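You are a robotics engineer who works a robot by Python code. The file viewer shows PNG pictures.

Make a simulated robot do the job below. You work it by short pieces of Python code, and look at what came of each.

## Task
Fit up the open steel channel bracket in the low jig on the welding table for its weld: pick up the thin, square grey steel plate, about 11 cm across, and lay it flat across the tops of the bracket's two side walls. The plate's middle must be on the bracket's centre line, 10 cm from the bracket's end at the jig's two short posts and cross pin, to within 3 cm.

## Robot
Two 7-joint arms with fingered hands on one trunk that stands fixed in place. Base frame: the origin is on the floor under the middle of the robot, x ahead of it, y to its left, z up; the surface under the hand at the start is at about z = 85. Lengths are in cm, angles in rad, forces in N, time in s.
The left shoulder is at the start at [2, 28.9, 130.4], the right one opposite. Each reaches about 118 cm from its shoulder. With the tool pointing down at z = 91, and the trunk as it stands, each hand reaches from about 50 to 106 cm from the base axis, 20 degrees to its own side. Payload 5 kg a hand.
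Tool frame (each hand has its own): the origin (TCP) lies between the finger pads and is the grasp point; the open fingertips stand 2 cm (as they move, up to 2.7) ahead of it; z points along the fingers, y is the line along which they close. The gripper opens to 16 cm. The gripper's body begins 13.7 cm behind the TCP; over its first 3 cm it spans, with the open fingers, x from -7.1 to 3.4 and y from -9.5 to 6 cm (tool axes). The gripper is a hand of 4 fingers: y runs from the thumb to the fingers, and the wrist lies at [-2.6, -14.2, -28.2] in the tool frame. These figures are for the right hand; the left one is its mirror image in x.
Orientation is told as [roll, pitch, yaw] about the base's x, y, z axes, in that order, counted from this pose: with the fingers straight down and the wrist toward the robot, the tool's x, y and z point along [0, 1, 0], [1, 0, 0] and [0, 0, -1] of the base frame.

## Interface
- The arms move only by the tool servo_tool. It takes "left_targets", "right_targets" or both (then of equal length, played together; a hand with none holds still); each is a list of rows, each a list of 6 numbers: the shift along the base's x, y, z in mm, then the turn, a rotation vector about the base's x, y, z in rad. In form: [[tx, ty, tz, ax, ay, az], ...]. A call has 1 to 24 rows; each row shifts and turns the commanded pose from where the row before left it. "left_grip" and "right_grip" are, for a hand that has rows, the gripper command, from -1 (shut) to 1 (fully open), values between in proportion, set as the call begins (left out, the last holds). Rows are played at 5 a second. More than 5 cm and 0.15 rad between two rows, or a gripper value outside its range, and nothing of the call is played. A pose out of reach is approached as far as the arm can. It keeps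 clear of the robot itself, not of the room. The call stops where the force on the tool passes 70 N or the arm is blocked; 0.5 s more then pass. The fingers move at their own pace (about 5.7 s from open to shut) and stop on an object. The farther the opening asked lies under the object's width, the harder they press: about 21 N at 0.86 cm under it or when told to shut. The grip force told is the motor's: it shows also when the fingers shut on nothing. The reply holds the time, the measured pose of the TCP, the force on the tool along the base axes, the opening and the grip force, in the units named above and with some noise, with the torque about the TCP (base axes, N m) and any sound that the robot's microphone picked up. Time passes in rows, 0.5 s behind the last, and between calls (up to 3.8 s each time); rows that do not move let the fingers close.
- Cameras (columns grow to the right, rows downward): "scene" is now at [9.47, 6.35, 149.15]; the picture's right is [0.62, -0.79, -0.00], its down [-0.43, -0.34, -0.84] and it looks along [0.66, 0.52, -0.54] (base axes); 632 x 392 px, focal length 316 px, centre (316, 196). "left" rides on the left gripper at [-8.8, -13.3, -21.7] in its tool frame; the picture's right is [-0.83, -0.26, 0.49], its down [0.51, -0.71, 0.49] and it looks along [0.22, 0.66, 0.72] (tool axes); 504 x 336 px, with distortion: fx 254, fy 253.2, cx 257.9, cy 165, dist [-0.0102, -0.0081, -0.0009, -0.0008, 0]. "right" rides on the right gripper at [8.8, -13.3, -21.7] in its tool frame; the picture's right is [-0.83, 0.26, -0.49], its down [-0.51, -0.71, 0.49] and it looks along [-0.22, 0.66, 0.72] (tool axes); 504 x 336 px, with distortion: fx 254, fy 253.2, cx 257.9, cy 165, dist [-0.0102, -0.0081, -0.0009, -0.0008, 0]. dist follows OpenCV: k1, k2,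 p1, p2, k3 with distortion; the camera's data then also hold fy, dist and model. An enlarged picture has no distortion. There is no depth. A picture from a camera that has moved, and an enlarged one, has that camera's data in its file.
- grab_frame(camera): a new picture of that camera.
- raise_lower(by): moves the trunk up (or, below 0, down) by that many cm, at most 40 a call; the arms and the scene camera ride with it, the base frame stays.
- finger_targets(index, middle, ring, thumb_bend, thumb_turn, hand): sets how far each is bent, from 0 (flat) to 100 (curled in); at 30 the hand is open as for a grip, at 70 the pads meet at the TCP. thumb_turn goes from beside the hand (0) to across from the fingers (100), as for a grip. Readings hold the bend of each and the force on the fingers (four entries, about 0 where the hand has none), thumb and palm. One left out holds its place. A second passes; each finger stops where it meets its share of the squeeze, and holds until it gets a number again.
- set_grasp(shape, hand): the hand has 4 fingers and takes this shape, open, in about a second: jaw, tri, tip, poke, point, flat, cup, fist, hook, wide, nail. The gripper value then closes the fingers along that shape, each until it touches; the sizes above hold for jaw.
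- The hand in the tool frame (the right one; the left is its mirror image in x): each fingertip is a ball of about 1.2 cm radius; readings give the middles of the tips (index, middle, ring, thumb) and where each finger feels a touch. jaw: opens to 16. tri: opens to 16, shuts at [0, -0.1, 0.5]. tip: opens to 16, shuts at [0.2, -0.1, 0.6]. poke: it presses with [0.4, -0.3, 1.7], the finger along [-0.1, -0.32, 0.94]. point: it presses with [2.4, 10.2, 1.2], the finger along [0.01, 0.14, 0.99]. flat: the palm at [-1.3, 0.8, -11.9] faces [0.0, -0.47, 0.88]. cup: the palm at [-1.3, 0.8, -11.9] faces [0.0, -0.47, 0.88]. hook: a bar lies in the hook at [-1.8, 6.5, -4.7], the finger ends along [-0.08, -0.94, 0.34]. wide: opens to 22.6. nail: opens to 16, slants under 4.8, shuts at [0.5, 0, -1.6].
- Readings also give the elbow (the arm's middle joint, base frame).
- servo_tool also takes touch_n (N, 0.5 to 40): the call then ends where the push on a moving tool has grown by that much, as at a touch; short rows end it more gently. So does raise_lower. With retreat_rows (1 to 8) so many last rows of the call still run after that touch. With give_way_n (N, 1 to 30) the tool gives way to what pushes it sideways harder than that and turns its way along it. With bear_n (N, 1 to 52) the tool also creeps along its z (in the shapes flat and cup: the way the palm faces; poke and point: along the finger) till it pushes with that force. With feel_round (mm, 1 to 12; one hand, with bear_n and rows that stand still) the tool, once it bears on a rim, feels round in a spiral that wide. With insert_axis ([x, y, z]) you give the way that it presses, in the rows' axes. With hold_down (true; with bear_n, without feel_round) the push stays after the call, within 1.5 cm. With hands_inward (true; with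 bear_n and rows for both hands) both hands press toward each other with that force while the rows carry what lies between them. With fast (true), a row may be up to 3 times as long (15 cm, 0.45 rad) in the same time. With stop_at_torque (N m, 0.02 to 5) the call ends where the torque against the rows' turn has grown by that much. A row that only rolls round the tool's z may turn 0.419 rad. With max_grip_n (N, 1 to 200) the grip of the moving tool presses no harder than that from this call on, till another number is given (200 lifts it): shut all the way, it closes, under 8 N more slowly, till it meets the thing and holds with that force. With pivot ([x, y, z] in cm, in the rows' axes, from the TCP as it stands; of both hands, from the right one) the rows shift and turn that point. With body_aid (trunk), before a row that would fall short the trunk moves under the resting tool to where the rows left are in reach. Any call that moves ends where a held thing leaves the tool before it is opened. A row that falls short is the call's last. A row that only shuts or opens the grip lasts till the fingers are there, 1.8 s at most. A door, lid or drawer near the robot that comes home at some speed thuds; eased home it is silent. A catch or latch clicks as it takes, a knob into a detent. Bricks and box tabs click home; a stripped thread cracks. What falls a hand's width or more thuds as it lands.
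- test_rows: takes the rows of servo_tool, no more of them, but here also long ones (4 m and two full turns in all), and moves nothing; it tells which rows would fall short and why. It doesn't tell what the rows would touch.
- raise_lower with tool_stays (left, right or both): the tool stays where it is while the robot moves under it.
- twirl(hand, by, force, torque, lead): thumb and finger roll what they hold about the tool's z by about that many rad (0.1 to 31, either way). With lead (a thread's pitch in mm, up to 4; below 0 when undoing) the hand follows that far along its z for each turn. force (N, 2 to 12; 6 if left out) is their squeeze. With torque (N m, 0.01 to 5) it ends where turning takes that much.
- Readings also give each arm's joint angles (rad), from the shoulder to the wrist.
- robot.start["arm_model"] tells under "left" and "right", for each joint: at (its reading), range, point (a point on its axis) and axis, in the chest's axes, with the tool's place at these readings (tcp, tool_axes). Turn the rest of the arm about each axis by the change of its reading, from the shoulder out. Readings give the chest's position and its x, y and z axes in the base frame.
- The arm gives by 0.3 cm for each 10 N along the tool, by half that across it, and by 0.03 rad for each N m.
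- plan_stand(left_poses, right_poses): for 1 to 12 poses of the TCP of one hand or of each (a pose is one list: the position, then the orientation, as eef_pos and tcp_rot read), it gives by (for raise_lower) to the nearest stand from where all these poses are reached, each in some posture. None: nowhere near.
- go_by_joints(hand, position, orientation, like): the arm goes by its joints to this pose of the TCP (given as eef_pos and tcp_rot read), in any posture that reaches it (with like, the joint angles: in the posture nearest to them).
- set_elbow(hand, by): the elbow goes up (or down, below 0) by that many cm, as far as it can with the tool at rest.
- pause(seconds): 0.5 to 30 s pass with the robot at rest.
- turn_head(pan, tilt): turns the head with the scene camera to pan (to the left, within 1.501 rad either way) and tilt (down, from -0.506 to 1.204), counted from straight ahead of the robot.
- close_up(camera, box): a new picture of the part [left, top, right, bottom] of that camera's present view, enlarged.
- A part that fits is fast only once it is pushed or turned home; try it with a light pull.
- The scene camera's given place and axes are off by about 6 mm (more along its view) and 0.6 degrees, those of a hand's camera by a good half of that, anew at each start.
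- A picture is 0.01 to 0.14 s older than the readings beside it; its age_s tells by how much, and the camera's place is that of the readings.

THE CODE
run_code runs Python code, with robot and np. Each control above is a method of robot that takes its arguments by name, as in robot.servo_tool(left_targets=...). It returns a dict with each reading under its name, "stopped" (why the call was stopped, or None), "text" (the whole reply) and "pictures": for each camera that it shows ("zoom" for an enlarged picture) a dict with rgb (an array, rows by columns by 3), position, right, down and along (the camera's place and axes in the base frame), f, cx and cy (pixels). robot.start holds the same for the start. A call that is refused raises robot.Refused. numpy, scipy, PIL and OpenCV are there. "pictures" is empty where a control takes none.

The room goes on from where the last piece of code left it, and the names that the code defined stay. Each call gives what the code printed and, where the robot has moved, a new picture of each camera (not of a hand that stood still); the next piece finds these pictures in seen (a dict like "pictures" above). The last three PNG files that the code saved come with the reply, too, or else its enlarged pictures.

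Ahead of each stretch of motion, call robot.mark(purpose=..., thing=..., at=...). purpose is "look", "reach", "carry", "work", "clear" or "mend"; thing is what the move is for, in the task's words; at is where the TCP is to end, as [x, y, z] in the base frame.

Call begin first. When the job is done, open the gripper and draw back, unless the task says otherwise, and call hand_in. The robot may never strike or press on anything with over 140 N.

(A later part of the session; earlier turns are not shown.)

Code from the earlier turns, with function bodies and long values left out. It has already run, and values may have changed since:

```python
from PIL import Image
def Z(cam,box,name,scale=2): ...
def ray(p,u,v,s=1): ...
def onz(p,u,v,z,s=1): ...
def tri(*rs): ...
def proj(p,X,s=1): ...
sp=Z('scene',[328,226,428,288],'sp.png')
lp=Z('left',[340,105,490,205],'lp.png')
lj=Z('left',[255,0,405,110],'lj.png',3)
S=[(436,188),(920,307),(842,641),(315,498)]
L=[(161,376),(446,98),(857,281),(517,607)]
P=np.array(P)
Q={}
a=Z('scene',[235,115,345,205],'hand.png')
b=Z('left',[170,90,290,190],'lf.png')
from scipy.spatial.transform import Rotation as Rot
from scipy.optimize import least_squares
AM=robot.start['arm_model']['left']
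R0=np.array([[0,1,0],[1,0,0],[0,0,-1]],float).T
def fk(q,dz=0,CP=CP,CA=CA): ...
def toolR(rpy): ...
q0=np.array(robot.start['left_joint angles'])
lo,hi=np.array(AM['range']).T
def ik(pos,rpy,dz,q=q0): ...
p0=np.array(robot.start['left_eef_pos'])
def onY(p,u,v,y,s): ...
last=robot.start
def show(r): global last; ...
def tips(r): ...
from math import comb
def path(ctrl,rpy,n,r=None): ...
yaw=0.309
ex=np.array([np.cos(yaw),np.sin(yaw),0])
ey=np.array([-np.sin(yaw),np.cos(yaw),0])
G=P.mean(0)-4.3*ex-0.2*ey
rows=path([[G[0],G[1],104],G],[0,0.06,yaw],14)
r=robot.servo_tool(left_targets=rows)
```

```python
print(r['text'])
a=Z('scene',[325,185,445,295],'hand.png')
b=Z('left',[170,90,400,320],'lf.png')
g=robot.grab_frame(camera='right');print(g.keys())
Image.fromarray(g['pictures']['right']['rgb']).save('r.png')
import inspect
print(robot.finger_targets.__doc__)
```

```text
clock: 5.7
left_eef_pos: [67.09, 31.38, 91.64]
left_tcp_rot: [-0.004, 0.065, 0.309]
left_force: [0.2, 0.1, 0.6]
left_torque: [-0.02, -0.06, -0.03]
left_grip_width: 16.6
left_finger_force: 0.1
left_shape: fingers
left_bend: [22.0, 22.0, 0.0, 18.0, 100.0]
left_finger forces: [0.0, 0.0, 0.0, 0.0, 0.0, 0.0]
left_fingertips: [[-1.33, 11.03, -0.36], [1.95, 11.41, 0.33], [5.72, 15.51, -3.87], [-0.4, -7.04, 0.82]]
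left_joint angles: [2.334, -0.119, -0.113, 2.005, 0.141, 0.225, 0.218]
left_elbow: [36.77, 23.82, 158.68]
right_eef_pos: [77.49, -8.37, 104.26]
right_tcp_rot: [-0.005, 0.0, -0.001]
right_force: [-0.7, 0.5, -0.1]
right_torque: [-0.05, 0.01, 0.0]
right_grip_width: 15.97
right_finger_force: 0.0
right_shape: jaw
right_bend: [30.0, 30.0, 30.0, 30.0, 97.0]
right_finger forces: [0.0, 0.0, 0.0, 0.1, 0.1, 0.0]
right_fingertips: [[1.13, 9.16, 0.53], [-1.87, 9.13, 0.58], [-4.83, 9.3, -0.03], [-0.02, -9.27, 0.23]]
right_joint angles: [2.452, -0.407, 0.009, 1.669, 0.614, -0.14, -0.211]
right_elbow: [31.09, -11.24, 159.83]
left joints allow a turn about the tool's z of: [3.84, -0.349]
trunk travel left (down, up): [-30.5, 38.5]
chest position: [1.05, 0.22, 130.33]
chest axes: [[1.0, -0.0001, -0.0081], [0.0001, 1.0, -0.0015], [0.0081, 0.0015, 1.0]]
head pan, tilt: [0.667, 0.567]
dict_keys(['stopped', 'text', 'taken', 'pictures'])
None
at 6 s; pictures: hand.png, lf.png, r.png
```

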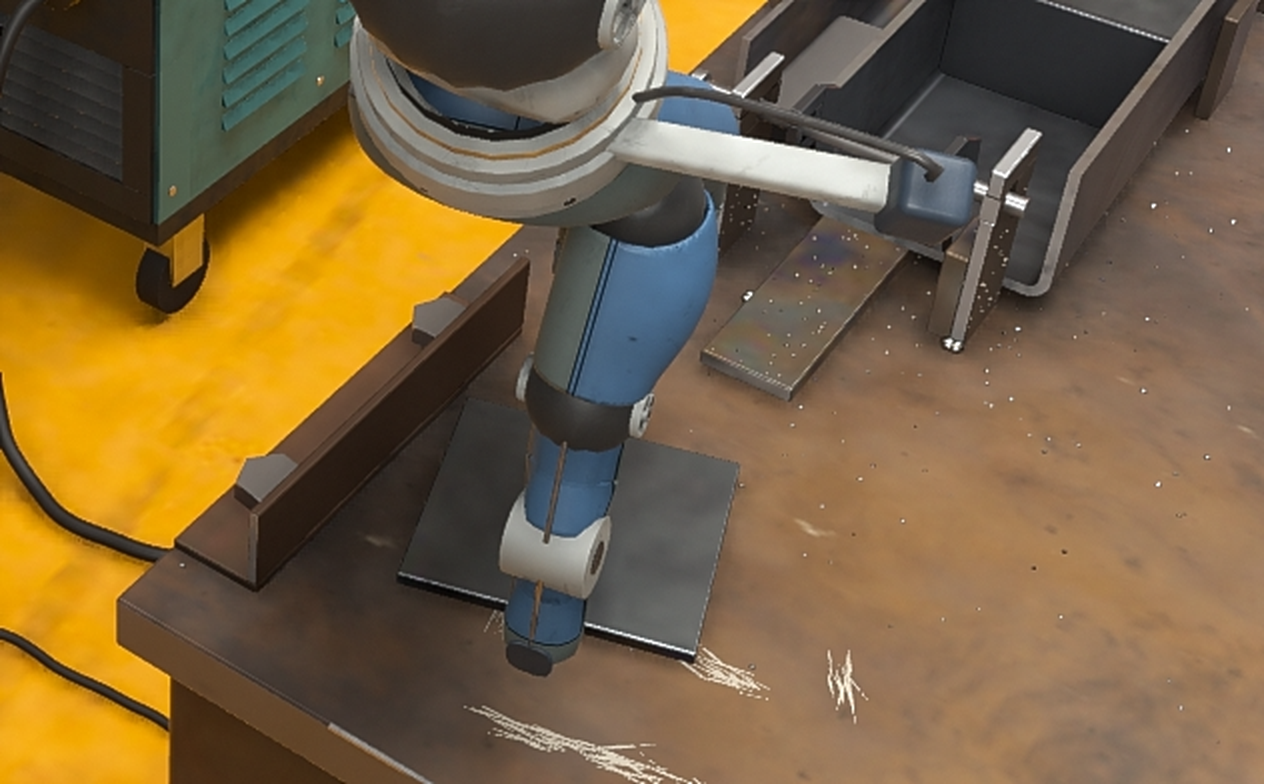

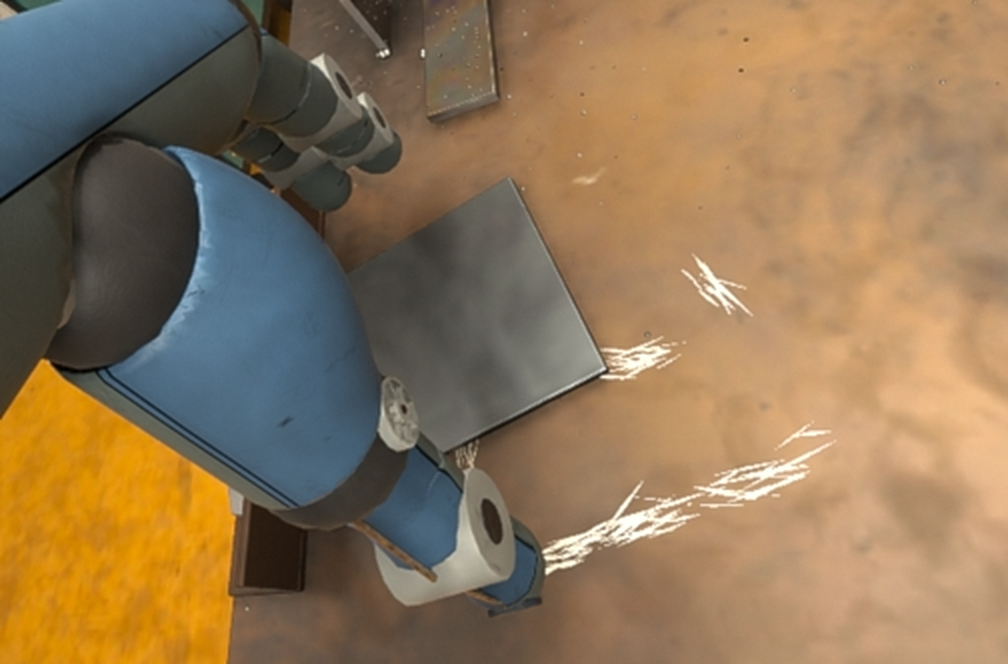

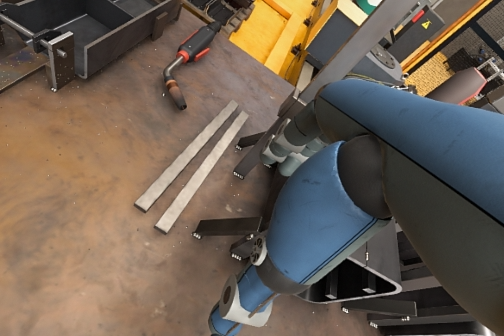

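```python
r=robot.finger_targets(middle=23,thumb_bend=62,thumb_turn=100,hand='left');show(r)
```

```text
stopped None
clock 7.1
left_eef_pos [67.03, 31.31, 91.69]
left_tcp_rot [-0.005, 0.062, 0.309]
left_force [-0.6, -0.4, 0.1]
left_torque [0.0, -0.01, 0.01]
left_grip_width 16.44
left_finger_force 0.2
left_bend [22.0, 23.0, 0.0, 18.0, 100.0]
left_finger forces [0.1, 0.0, 0.1, 0.0, 0.0, 0.1]
left_fingertips [[-1.33, 11.03, -0.36], [2.06, 11.21, 0.37], [5.72, 15.51, -3.87], [0.56, -6.8, 0.8]]
left_joint angles [2.335, -0.12, -0.113, 2.005, 0.143, 0.225, 0.218]
tips base [[77.94, 33.4, 91.37], [77.04, 36.67, 90.62], [80.26, 41.56, 94.56], [60.35, 29.76, 91.31]]
  + left_mean force [0.12, -0.19, -0.17]
  + right_mean force [-0.11, -0.11, -0.04]
at 7 s; pictures: scene
```

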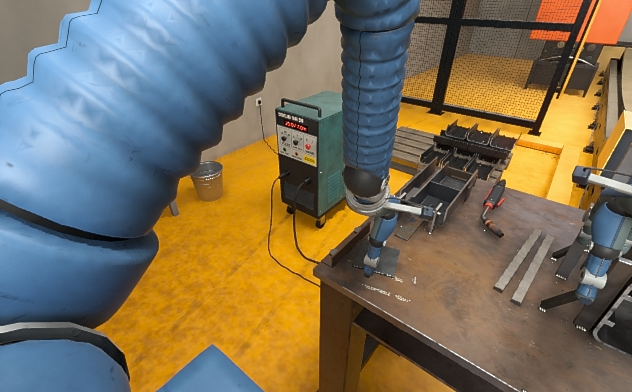

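```python
g=robot.grab_frame(camera='left')['pictures']['left']
A=robot.start['pictures']['left']['rgb'][110:336,110:330];B=g['rgb'][110:336,110:330]
Image.fromarray(np.hstack([A,B])).resize((440*3,226*3),Image.LANCZOS).save('cmp.png')
a=Z('scene',[335,200,425,290],'hand.png')
print(robot.start['arm_model'].keys())
```

```text
dict_keys(['left', 'right'])
at 7 s; pictures: cmp.png, hand.png
```

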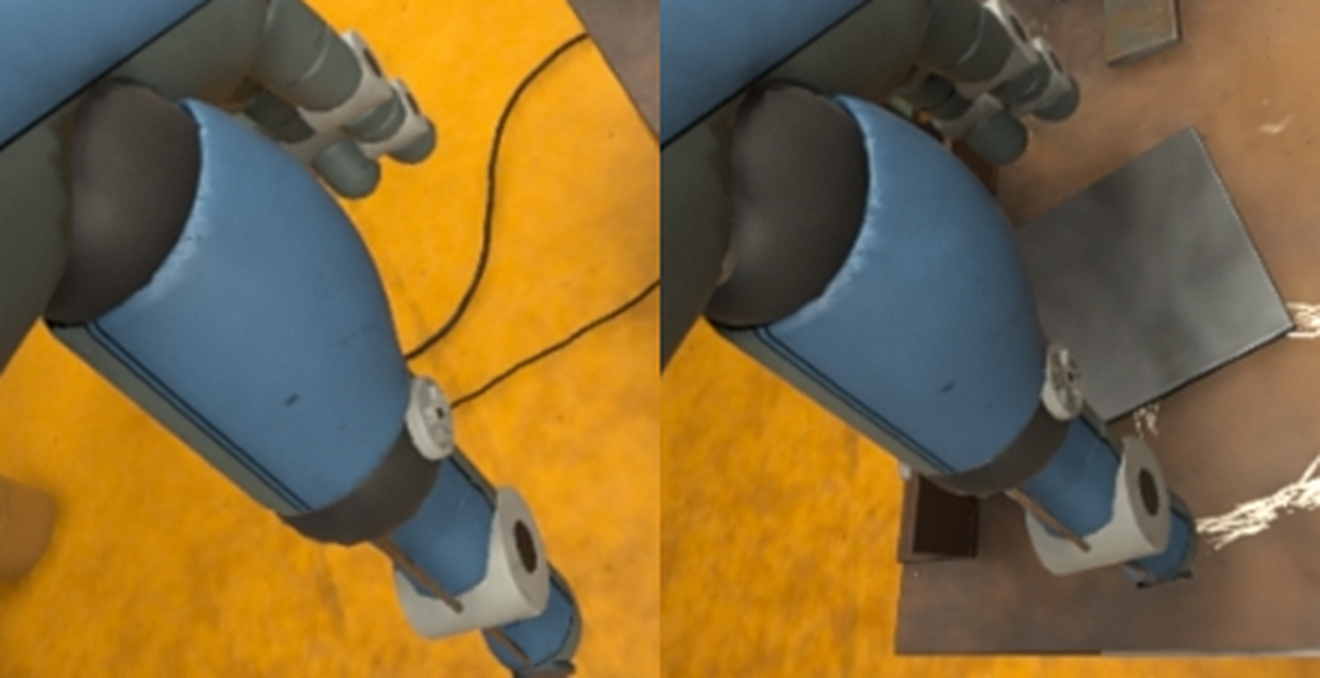

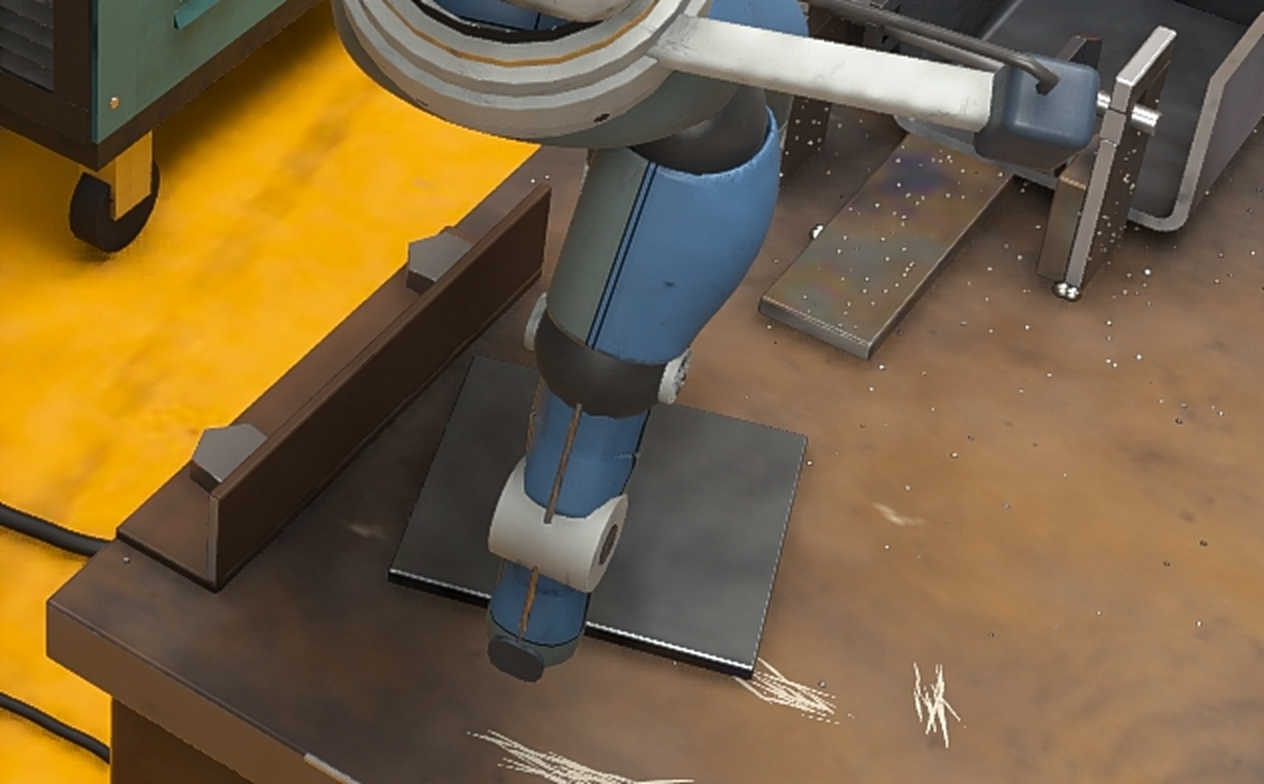

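```python
r=robot.pause(seconds=0.5);show(r)
```

```text
stopped None
clock 7.6
left_eef_pos [67.02, 31.31, 91.69]
left_tcp_rot [-0.005, 0.062, 0.309]
left_force [0.7, 0.2, -0.2]
left_torque [-0.01, 0.02, 0.0]
left_grip_width 16.51
left_finger_force 0.1
left_bend [22.0, 23.0, 0.0, 33.0, 100.0]
left_finger forces [0.0, 0.0, 0.0, 0.0, 0.1, 0.0]
left_fingertips [[-1.33, 11.03, -0.36], [2.06, 11.21, 0.37], [5.72, 15.51, -3.87], [0.61, -6.81, 0.81]]
left_joint angles [2.335, -0.12, -0.113, 2.005, 0.143, 0.225, 0.218]
tips base [[77.93, 33.4, 91.37], [77.03, 36.67, 90.62], [80.25, 41.56, 94.56], [60.31, 29.8, 91.3]]
  + left_mean force [-0.2, 0.0, 0.36]
  + right_mean force [0.35, 0.33, 0.09]
at 8 s; pictures: scene
```

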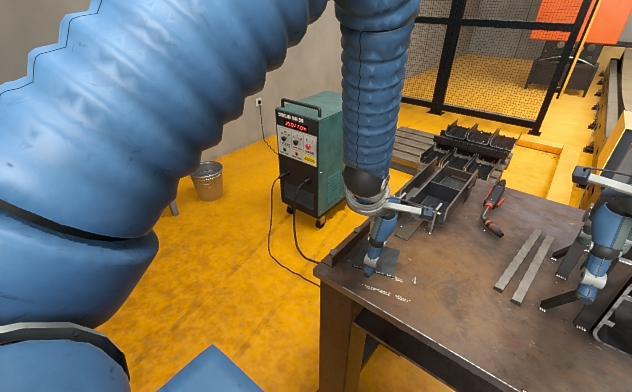

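```python
r=robot.finger_targets(index=29,middle=29,thumb_bend=78,thumb_turn=100,hand='left');show(r)
r=robot.pause(seconds=0.5);show(r)
g=robot.grab_frame(camera='left')['pictures']['left']
Image.fromarray(g['rgb']).resize((1008,672),Image.LANCZOS).save('l.png')
```

```text
stopped None
clock 9.1
left_eef_pos [67.02, 31.31, 91.69]
left_tcp_rot [-0.005, 0.062, 0.309]
left_force [-0.8, 0.4, 0.1]
left_torque [-0.01, -0.03, 0.02]
left_grip_width 10.56
left_finger_force 0.1
left_bend [28.0, 28.0, 0.0, 81.0, 100.0]
left_finger forces [0.0, 0.1, 0.0, 0.1, 0.0, 0.1]
left_fingertips [[-1.1, 9.59, 0.31], [1.93, 9.82, 0.61], [5.72, 15.51, -3.87], [0.17, -2.38, 0.92]]
left_joint angles [2.335, -0.12, -0.113, 2.005, 0.143, 0.225, 0.218]
tips base [[76.46, 33.17, 90.79], [75.73, 36.11, 90.46], [80.25, 41.56, 94.56], [64.65, 30.73, 90.92]]
  + left_mean force [-0.02, -0.04, 0.13]
  + right_mean force [-0.07, 0.22, 0.02]
stopped None
clock 9.6
left_eef_pos [67.02, 31.31, 91.69]
left_tcp_rot [-0.005, 0.062, 0.309]
left_force [-0.2, -0.2, 0.2]
left_torque [-0.01, -0.02, -0.02]
left_grip_width 10.36
left_finger_force 0.0
left_bend [28.0, 28.0, 0.0, 78.0, 100.0]
left_finger forces [0.1, 0.1, 0.1, 0.1, 0.0, 0.0]
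left_fingertips [[-1.07, 9.46, 0.31], [1.93, 9.82, 0.61], [5.72, 15.51, -3.87], [0.21, -2.22, 0.85]]
left_joint angles [2.335, -0.12, -0.113, 2.005, 0.143, 0.225, 0.218]
tips base [[76.32, 33.15, 90.8], [75.73, 36.11, 90.46], [80.25, 41.56, 94.56], [64.8, 30.82, 90.98]]
  + left_mean force [0.4, 0.13, -0.33]
  + right_mean force [-0.19, 0.12, -0.16]
at 10 s; pictures: scene, left, l.png
```

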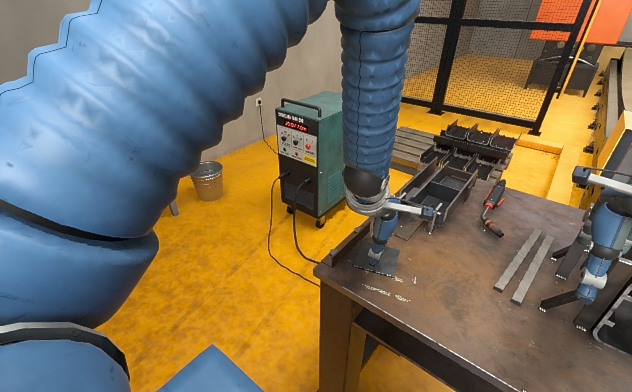

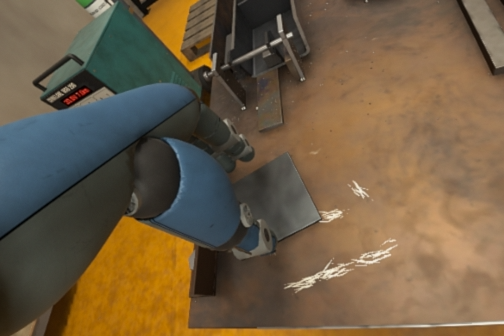

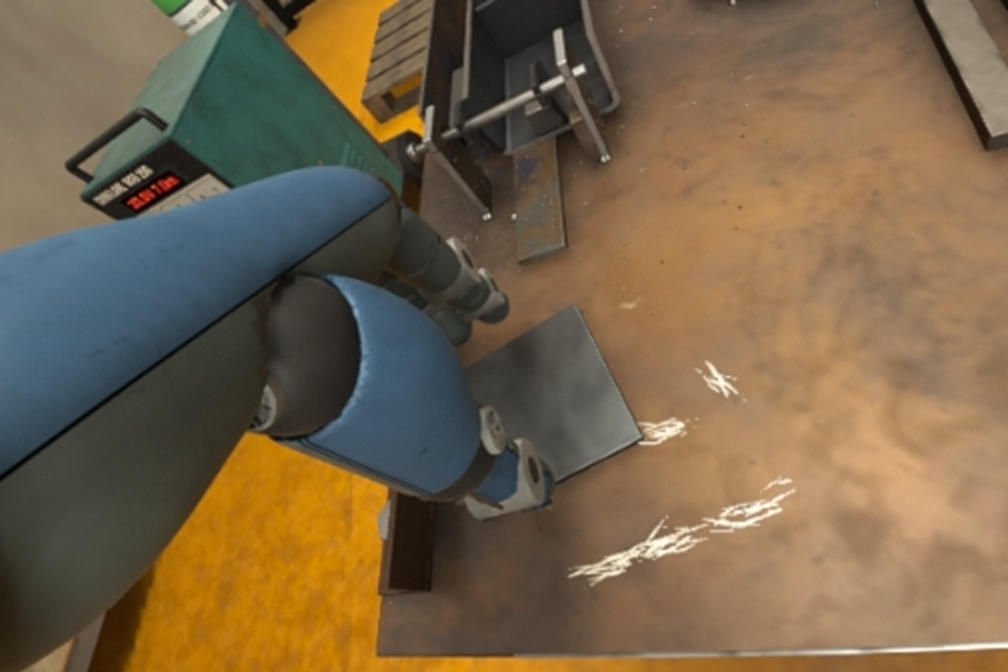

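```python
lp2=Z('left',[215,140,365,250],'lp2.png',3)
lj2=Z('left',[190,0,330,135],'lj2.png',3)
for x in P: print(proj(lp2,x,3).round(0))
print(proj(lp2,Q['spatter by plate'],3))
for k in ('Rpost bead','Lpost bead','Rpost top far-right','Rpost top near-right','strip corner top L'): print(k,proj(lj2,Q[k],3).round(0))
```

```text
[130. 449.]
[722.  96.]
[1018.  705.]
[ 281. 1080.]
[1152.32177305  598.99389725]
Rpost bead [1066.  578.]
Lpost bead [630. 792.]
Rpost top far-right [905.  92.]
Rpost top near-right [918. 216.]
strip corner top L [739. 956.]
at 10 s; pictures: lp2.png, lj2.png
```

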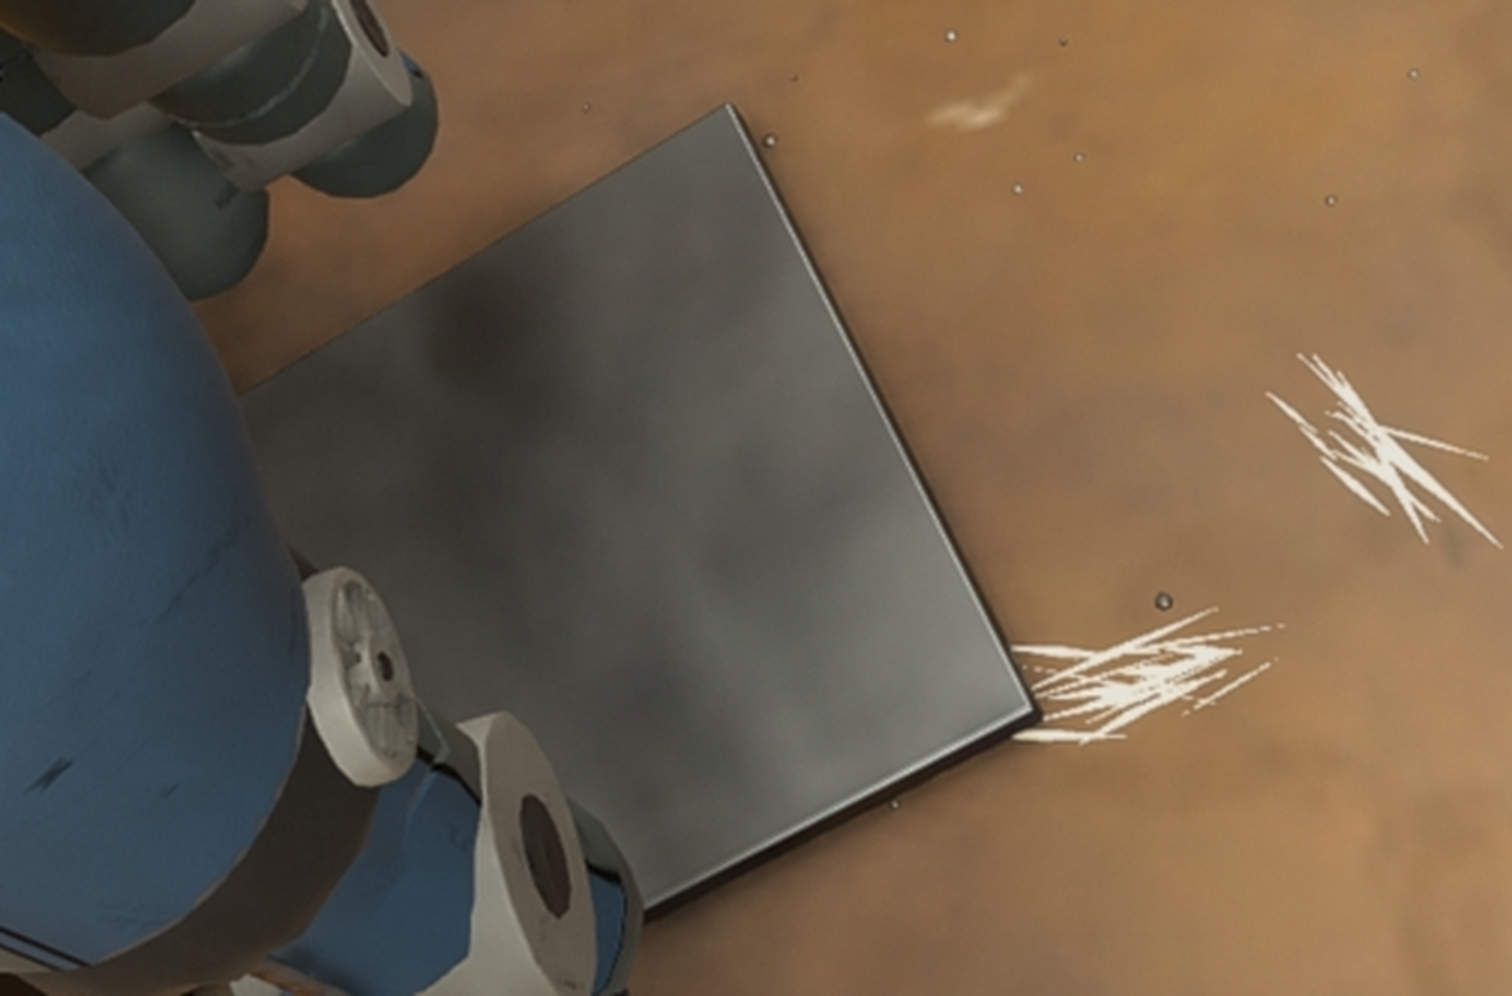

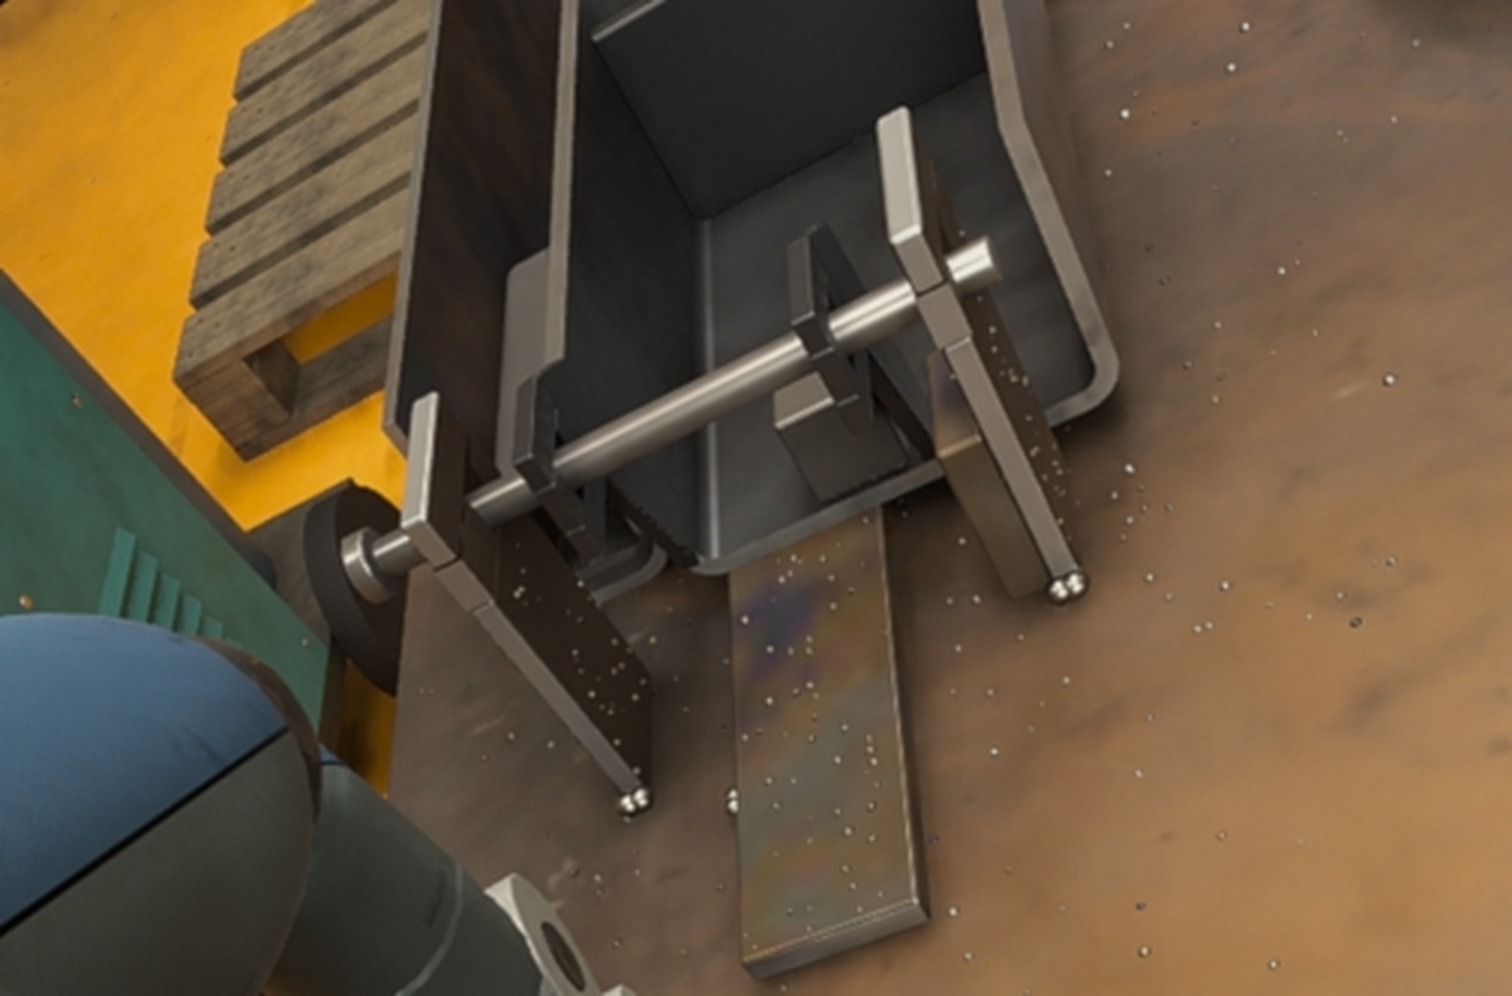

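```python
print(tri(ray(lp2,729,101,3),ray(lp,446,98,2)))
print(tri(ray(lp2,1035,708,3),ray(lp,857,281,2)))
print(tri(ray(lp2,1163,601,3),ray(lp,886,220,2)))
print(tri(ray(lj2,1066,586,3),ray(lj,1240,684,3)))
for z in (85.9,86.0,86.1):
    a1,a2,a3,a4=[onz(lp2,u,v,z,3) for u,v in [(729,101),(1035,708),(240,396),(645,910)]]
    print(z,a1.round(2),a2.round(2),np.linalg.norm(a1-a2),np.arctan2(*(a1-a2)[1::-1]),np.arctan2(*(a3-a1)[1::-1])-np.pi/2,np.arctan2(*(a4-a2)[1::-1])-np.pi/2)
    B=np.array([onz(lp,*l,z,2) for l in L]);print('   ',B.mean(0).round(2),[round(np.linalg.norm(B[i]-B[i-1]),2) for i in range(4)])
    B=np.array([onz(sp,*l,z,2) for l in S]);print('   ',B.mean(0).round(2),[round(np.linalg.norm(B[i]-B[i-1]),2) for i in range(4)])
def gframe(I,M,T):
    I,M,T=map(np.array,(I,M,T))
    y=(M-I)/np.linalg.norm(M-I);x=(I+M)/2-T;x-=y*(x@y);d=np.linalg.norm(x);x/=d
    return np.stack([x,y,np.cross(x,y)],1),((I+M)/2+T)/2,d,((I+M)/2-T)@y
F,c,d,off=gframe((-1.3,10.8,-0.23),(2.0,10.8,0.45),(0.2,-1.9,0.78))
print(F,c,d,off)
def pose_for(C,yw,F,c):
    R=Rot.from_euler('z',yw).as_matrix()@F.T
    return np.array(C)-R@c,Rot.from_matrix(R@R0.T).as_euler('xyz')
print(pose_for([71.2,33,86.7],0.309,F,c))
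for x in (104.5,105,105.5,106):
    p_,o_=pose_for([x,29,94.4],0,F,c)
    w=Rot.from_matrix(toolR(o_)@toolR(last['left_tcp_rot']).T).as_rotvec()
    print(x,p_.round(2),o_.round(3),robot.test_rows(left_targets=[[*((p_-last['left_eef_pos'])*10),*w]])['text'][:110])
```

```text
(array([78.19586879, 29.30028879, 85.92391579]), [0.034725206243435024, 0.03472520624345153])
(array([67.82791654, 26.01804557, 85.84810399]), [0.03829227532584012, 0.038292275325874744])
(array([69.0755832, 24.2757086, 85.3987548]), [0.03673677716676645, 0.03673677716677826])
(array([91.28013124, 25.61972746, 85.65447593]), [0.060276574203105865, 0.060276574203083334])
85.9 [78.17 29.3  85.9 ] [67.77 26.   85.9 ] 10.912123476546709 0.3076948311299369 0.3140219712465391 0.3125491621146077
    [71.33 33.04 85.9 ] [np.float64(10.83), np.float64(11.34), np.float64(10.9), np.float64(11.25)]
    [71.58 33.25 85.9 ] [np.float64(10.87), np.float64(11.4), np.float64(10.84), np.float64(11.37)]
86.0 [78.1  29.27 86.  ] [67.74 25.97 86.  ] 10.873537467082258 0.3076948311299373 0.3140219712465393 0.3125491621146088
    [71.28 33.07 86.  ] [np.float64(10.8), np.float64(11.32), np.float64(10.88), np.float64(11.23)]
    [71.48 33.21 86.  ] [np.float64(10.85), np.float64(11.38), np.float64(10.83), np.float64(11.35)]
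86.1 [78.03 29.23 86.1 ] [67.7  25.95 86.1 ] 10.834951457617818 0.307694831129937 0.3140219712465395 0.3125491621146077
    [71.23 33.11 86.1 ] [np.float64(10.78), np.float64(11.29), np.float64(10.85), np.float64(11.2)]
    [71.38 33.17 86.1 ] [np.float64(10.83), np.float64(11.36), np.float64(10.81), np.float64(11.33)]
[[ 0.0108933   0.97942255  0.2015262 ]
 [ 0.99854227  0.         -0.05397523]
 [-0.05286456  0.2018204  -0.97799482]] [0.275 4.45  0.445] 12.718540138597222 0.011693711616547869
(array([67.09571676, 31.31280213, 87.31997777]), array([0.20321622, 0.05400148, 0.309     ]))
104.5 [100.08  28.64  95.02] [0.203 0.054 0.   ] every row is in reach
left fingertips at the last pose, as now bent (base frame): [[109.5, 27.9, 93.9], [109.8
105 [100.58  28.64  95.02] [0.203 0.054 0.   ] every row is in reach
left fingertips at the last pose, as now bent (base frame): [[110.0, 27.9, 93.9], [110.3
105.5 [101.08  28.64  95.02] [0.203 0.054 0.   ] every row is in reach
left fingertips at the last pose, as now bent (base frame): [[110.5, 27.9, 93.9], [110.8
106 [101.58  28.64  95.02] [0.203 0.054 0.   ] left hand would fall short: row 1 (row 1: the arm is stretched; short by 0.8 cm and 0.0 rad; no clear posture
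at 10 s; pictures: scene
```

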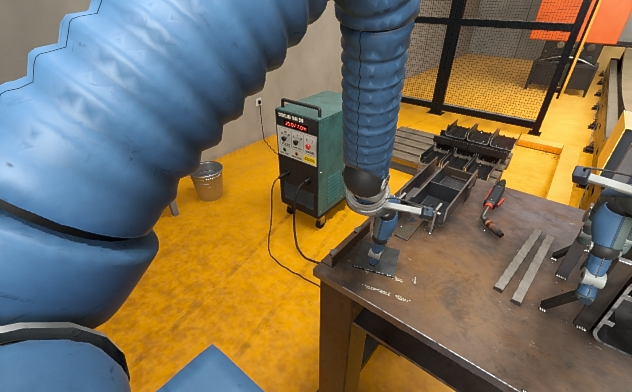

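```python
PC=np.array([71.28,33.03,85.9]);yaw=0.311
p_,o_=pose_for([PC[0],PC[1],85.4+1.2],yaw,F,c)
robot.mark(purpose='reach',thing='square grey steel plate',at=p_.tolist())
r=robot.finger_targets(index=20,middle=21,thumb_bend=76,hand='left');show(r)
T=p_+np.array(r['left_fingertips'])@toolR(o_).T
print('pred', ((T-PC)@Rot.from_euler('z',yaw).as_matrix()).round(2))
r=robot.servo_tool(left_targets=path([p_+[0,0,1.0]],o_,7));show(r)
print(((tips(r)-PC)@Rot.from_euler('z',yaw).as_matrix()).round(2))
```

```text
stopped None
clock 10.7
left_eef_pos [67.02, 31.31, 91.69]
left_tcp_rot [-0.005, 0.062, 0.309]
left_force [0.8, -0.7, 0.4]
left_torque [-0.05, 0.0, -0.05]
left_grip_width 10.19
left_finger_force 0.1
left_bend [29.0, 21.0, 0.0, 80.0, 100.0]
left_finger forces [0.0, 0.0, 0.0, 0.0, 0.0, 0.1]
left_fingertips [[-1.16, 9.41, 0.41], [1.99, 11.7, 0.21], [5.72, 15.51, -3.87], [0.16, -2.25, 0.82]]
left_joint angles [2.335, -0.12, -0.113, 2.005, 0.143, 0.225, 0.218]
tips base [[76.3, 33.05, 90.7], [77.53, 36.75, 90.75], [80.25, 41.56, 94.56], [64.78, 30.76, 91.01]]
  + left_mean force [0.2, 0.08, 0.06]
  + right_mean force [-0.02, 0.1, 0.22]
pred [[ 4.94 -1.41  0.18]
 [ 7.27  1.63  0.88]
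 [11.33  4.46  5.42]
 [-6.71 -0.04  0.67]]
stopped None
clock 13.3
left_eef_pos [67.06, 31.49, 88.17]
left_tcp_rot [0.206, 0.054, 0.314]
left_force [-0.2, 0.2, -0.8]
left_torque [0.01, -0.02, -0.01]
left_grip_width 10.35
left_finger_force 0.1
left_bend [29.0, 21.0, 0.0, 79.0, 100.0]
left_finger forces [0.1, 0.0, 0.0, 0.0, 0.0, 0.1]
left_fingertips [[-1.16, 9.41, 0.41], [1.99, 11.7, 0.21], [5.72, 15.51, -3.87], [0.16, -2.3, 0.77]]
left_joint angles [2.22, -0.412, -0.227, 1.929, 0.307, 0.138, 0.215]
tips base [[76.29, 33.38, 87.02], [77.57, 37.0, 87.74], [80.56, 40.93, 92.28], [64.74, 31.07, 87.57]]
  + left joints allow a turn about the tool's z of [3.84, 0.0]
[[ 4.88 -1.2   1.12]
 [ 7.2   1.85  1.84]
 [11.25  4.68  6.38]
 [-6.83  0.13  1.67]]
at 13 s; pictures: scene, left
```

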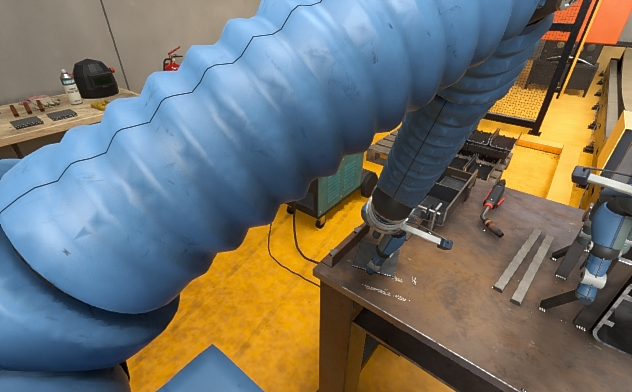

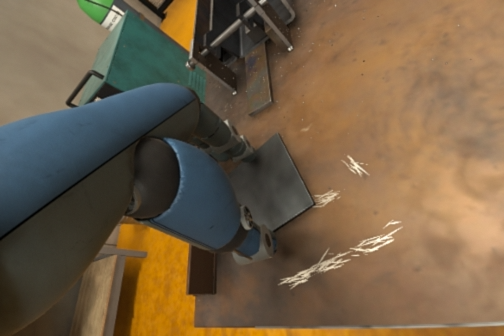

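```python
def rel(r): print('rel',((tips(r)-PC)@Rot.from_euler('z',yaw).as_matrix()).round(2).tolist())
r=robot.finger_targets(index=20,hand='left');show(r);rel(r)
lp3=Z('left',[200,115,350,265],'lp3.png',3)
for x in (a1,a2): print(proj(lp3,x,3))
```

```text
stopped None
clock 14.6
left_eef_pos [67.13, 31.39, 88.02]
left_tcp_rot [0.206, 0.054, 0.314]
left_force [0.4, -1.0, 0.0]
left_torque [0.01, 0.02, 0.0]
left_grip_width 10.33
left_finger_force 0.0
left_bend [29.0, 21.0, 0.0, 79.0, 100.0]
left_finger forces [0.0, 0.0, 0.0, 0.0, 0.1, 0.1]
left_fingertips [[-1.16, 9.41, 0.41], [1.99, 11.7, 0.21], [5.72, 15.51, -3.87], [0.16, -2.3, 0.77]]
left_joint angles [2.218, -0.412, -0.229, 1.927, 0.307, 0.136, 0.215]
tips base [[76.36, 33.28, 86.87], [77.64, 36.9, 87.59], [80.63, 40.83, 92.13], [64.81, 30.97, 87.42]]
  + left_mean force [0.02, 0.17, -0.01]
  + right_mean force [0.04, 0.0, -0.32]
rel [[4.91, -1.31, 0.97], [7.24, 1.73, 1.69], [11.29, 4.56, 6.23], [-6.79, 0.02, 1.52]]
[754.15798417 118.5697604 ]
[993.59792911 590.75273381]
at 15 s; pictures: scene, lp3.png
```

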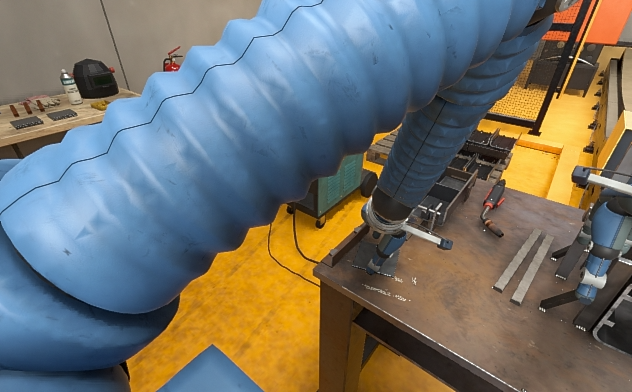

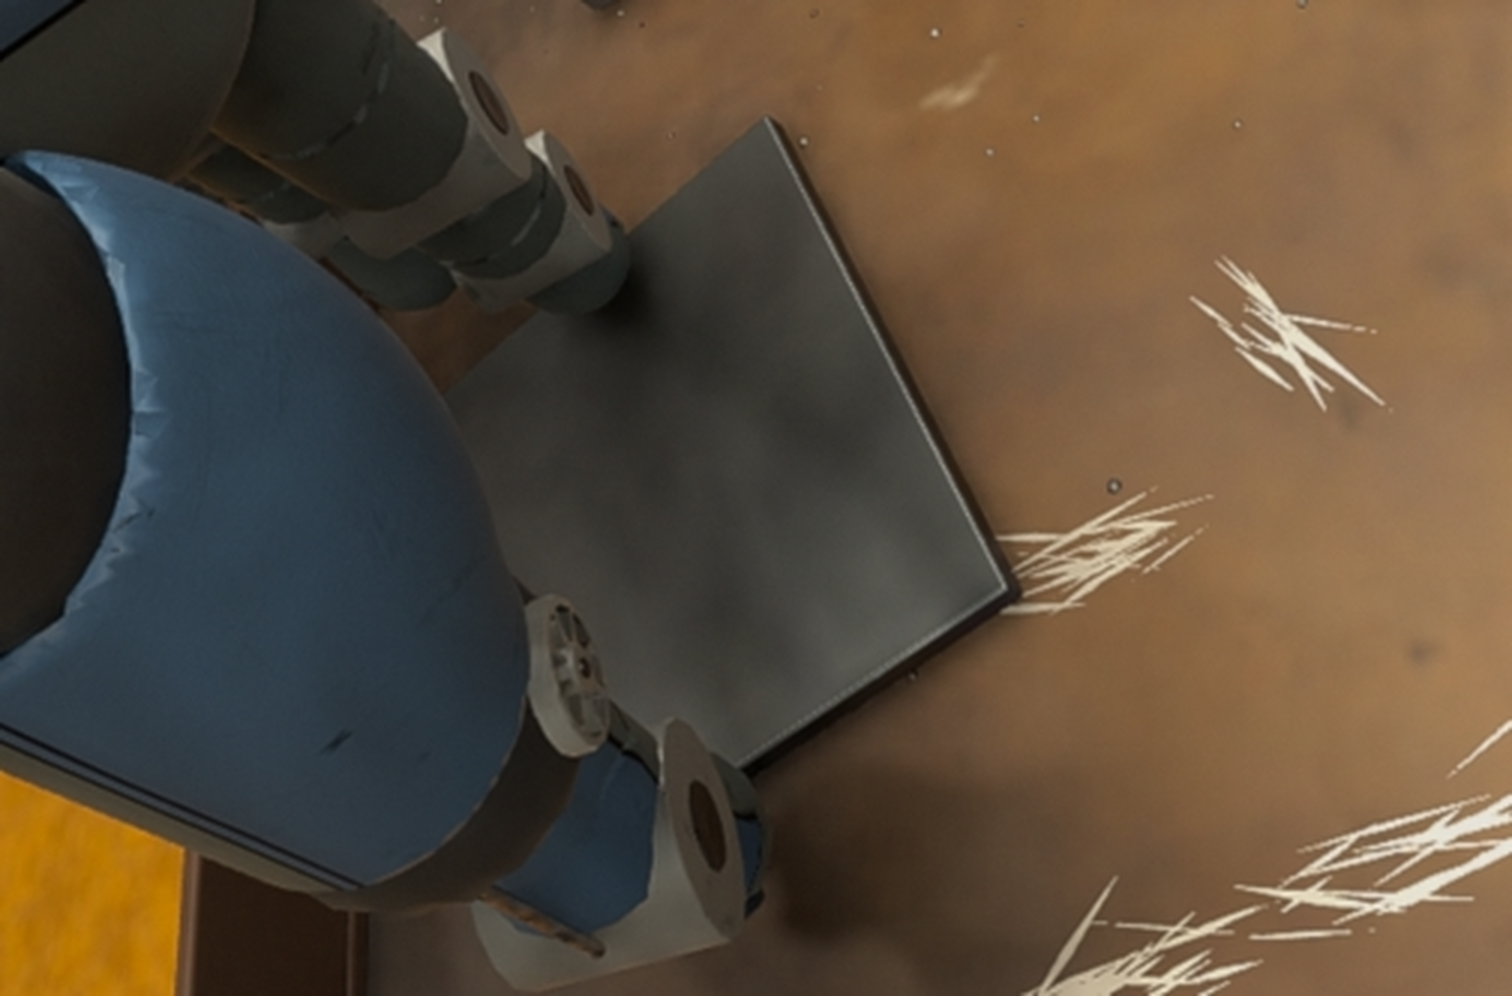

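```python
print(tri(ray(lp3,768,114,3),ray(lp,446,98,2)),tri(ray(lp3,1008,588,3),ray(lp,857,281,2)),tri(ray(lp3,1115,485,3),ray(lp,886,220,2)))
print(tri(ray(lp3,768,114,3),ray(lp2,729,101,3)),tri(ray(lp3,1008,588,3),ray(lp2,1035,708,3)),tri(ray(lp3,1115,485,3),ray(lp2,1163,601,3)))
r=robot.finger_targets(index=24,middle=26,hand='left');show(r);rel(r)
if r['left_fingertips'][0][1]>10:
    r=robot.finger_targets(thumb_bend=59,hand='left');show(r);rel(r)
```

```text
(array([78.38652526, 29.19500365, 85.65672353]), [0.02819169042423987, 0.02819169042425017]) (array([67.90003208, 25.93199188, 85.65688703]), [0.04952853770797773, 0.04952853770799851]) (array([69.19022374, 24.14383807, 85.12957208]), [0.046487936815321956, 0.046487936815329076])
(array([78.86932998, 29.61260269, 84.97376002]), [0.043853546255697325, 0.04385354625571753]) (array([68.04702925, 26.18169747, 85.09728483]), [0.007556790332279982, 0.007556790332279237]) (array([69.46112464, 24.4461495 , 84.3134943 ]), [0.01906892707412751, 0.019068927074144457])
stopped None
clock 16.0
left_eef_pos [67.14, 31.44, 88.05]
left_tcp_rot [0.206, 0.054, 0.314]
left_force [0.0, -0.6, -1.2]
left_torque [0.0, 0.02, -0.02]
left_grip_width 10.21
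left_finger_force 0.1
left_bend [28.0, 26.0, 0.0, 80.0, 100.0]
left_finger forces [0.0, 0.1, 0.1, 0.0, 0.0, 0.0]
left_fingertips [[-1.21, 9.51, 0.43], [1.97, 10.43, 0.55], [5.72, 15.51, -3.87], [0.2, -2.07, 0.81]]
left_joint angles [2.218, -0.41, -0.229, 1.927, 0.307, 0.138, 0.215]
tips base [[76.48, 33.32, 86.87], [76.41, 36.6, 87.35], [80.64, 40.88, 92.16], [65.02, 31.13, 87.41]]
  + left_mean force [0.03, -0.04, -0.03]
  + right_mean force [0.08, 0.09, -0.13]
rel [[5.04, -1.31, 0.97], [5.97, 1.83, 1.45], [11.31, 4.61, 6.26], [-6.54, 0.11, 1.51]]
at 16 s; pictures: scene
```

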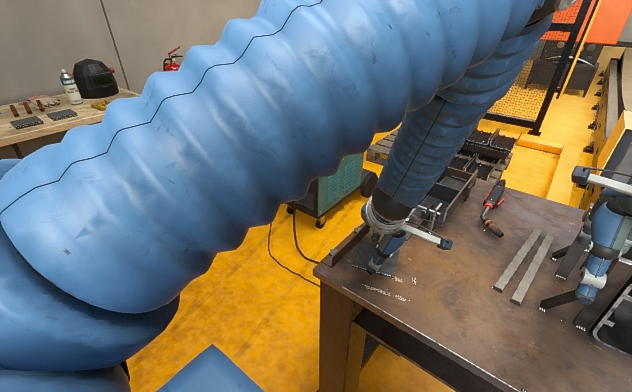

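```python
print(r['text'][-600:])
robot.mark(purpose='mend',thing='finger opening for the steel plate',at=r['left_eef_pos'])
r=robot.finger_targets(thumb_bend=60,hand='left');show(r);rel(r)
```

```text
.13]
right_torque: [0.01, -0.01, 0.01]
right_grip_width: 15.97
right_finger_force: 0.1
right_shape: jaw
right_bend: [30.0, 30.0, 30.0, 30.0, 97.0]
right_finger forces: [0.0, 0.0, 0.1, 0.0, 0.1, 0.1]
right_fingertips: [[1.13, 9.16, 0.53], [-1.87, 9.13, 0.58], [-4.83, 9.3, -0.03], [-0.02, -9.27, 0.23]]
right_joint angles: [2.452, -0.408, 0.009, 1.667, 0.614, -0.14, -0.211]
right_elbow: [30.93, -11.13, 159.76]
trunk travel left (down, up): [-30.5, 38.5]
chest position: [0.96, 0.03, 130.32]
chest axes: [[1.0, 0.0, -0.0082], [0.0, 1.0, -0.0008], [0.0082, 0.0008, 1.0]]
head pan, tilt: [0.667, 0.567]
stopped None
clock 17.5
left_eef_pos [67.14, 31.44, 88.05]
left_tcp_rot [0.206, 0.054, 0.314]
left_force [-0.3, 0.5, 0.5]
left_torque [-0.02, 0.02, 0.0]
left_grip_width 14.85
left_finger_force 0.1
left_bend [24.0, 26.0, 0.0, 18.0, 100.0]
left_finger forces [0.0, 0.1, 0.0, 0.1, 0.0, 0.0]
left_fingertips [[-1.22, 10.51, -0.06], [1.97, 10.43, 0.55], [5.72, 15.51, -3.87], [0.35, -5.76, 0.9]]
left_joint angles [2.218, -0.41, -0.229, 1.927, 0.307, 0.138, 0.215]
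tips base [[77.48, 33.53, 87.29], [76.41, 36.6, 87.35], [80.64, 40.88, 92.16], [61.47, 30.15, 87.55]]
  + left_mean force [0.25, -0.04, 0.07]
  + right_mean force [0.05, 0.13, -0.26]
rel [[6.06, -1.42, 1.39], [5.97, 1.83, 1.45], [11.31, 4.61, 6.26], [-10.22, 0.26, 1.65]]
at 17 s; pictures: scene, left
```

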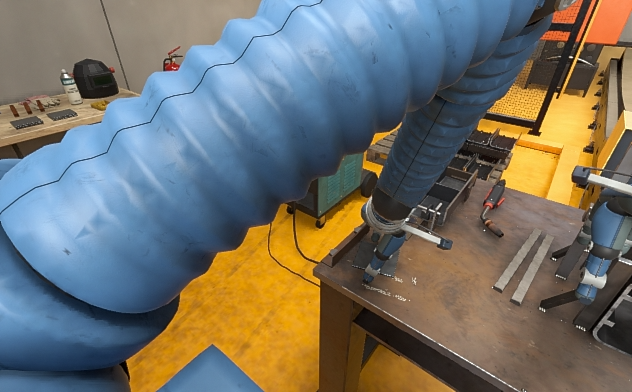

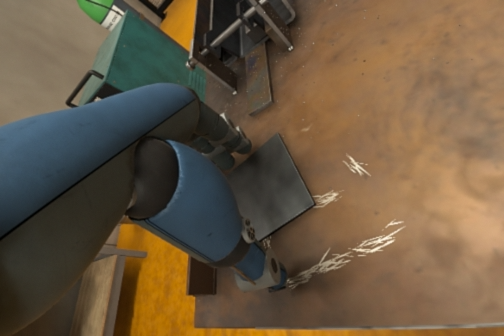

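```python
ex=np.array([np.cos(yaw),np.sin(yaw),0]);ey=np.array([-np.sin(yaw),np.cos(yaw),0])
d=0.9*ex-0.28*ey
robot.mark(purpose='reach',thing='square grey steel plate',at=(np.array(r['left_eef_pos'])+d-[0,0,1.1]).tolist())
w=-0.011*ex
rows=[[*(d*5+[0,0,-0.3]),*(w/2)],[*(d*5+[0,0,-1.7]),*(w/2)]]+[[0,0,-2,0,0,0]]*2+[[0,0,-1,0,0,0]]*10
r=robot.servo_tool(left_targets=rows,touch_n=4);show(r);rel(r)
lp4=Z('left',[200,115,350,265],'lp4.png',3)
```

```text
stopped stopped in row 14 (left hand): the force on the tool changed by as much as was asked; the commanded pose now lies on the row's line, as far along as the tool got
clock 20.8
left_eef_pos [68.17, 31.63, 87.03]
left_tcp_rot [0.201, 0.039, 0.317]
left_force [-0.5, -0.8, 3.1]
left_torque [0.1, -0.17, -0.02]
left_grip_width 16.45
left_finger_force 1.3
left_bend [24.0, 26.0, 0.0, 33.0, 100.0]
left_finger forces [0.0, 2.0, 0.1, 0.0, 0.1, 0.0]
left_fingertips [[-1.38, 10.56, -0.11], [1.82, 10.29, 0.58], [5.72, 15.51, -3.87], [0.59, -7.2, 0.77]]
left_joint angles [2.183, -0.412, -0.239, 1.902, 0.318, 0.161, 0.222]
tips base [[78.62, 33.61, 86.45], [77.34, 36.64, 86.42], [81.57, 41.11, 91.36], [61.08, 30.07, 86.67]]
  + left_touch [None, [1.13, 10.96, 1.88], None, None]
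  + left joints allow a turn about the tool's z of [3.665, 0.0]
  + stopped in row 14 (left hand) the force on the tool changed by as much as was asked; the commanded pose now lies on the row's line, as far along as the tool got
rel [[7.16, -1.69, 0.55], [6.87, 1.58, 0.52], [12.27, 4.55, 5.46], [-10.61, 0.31, 0.77]]
at 21 s; pictures: scene, left, lp4.png
```

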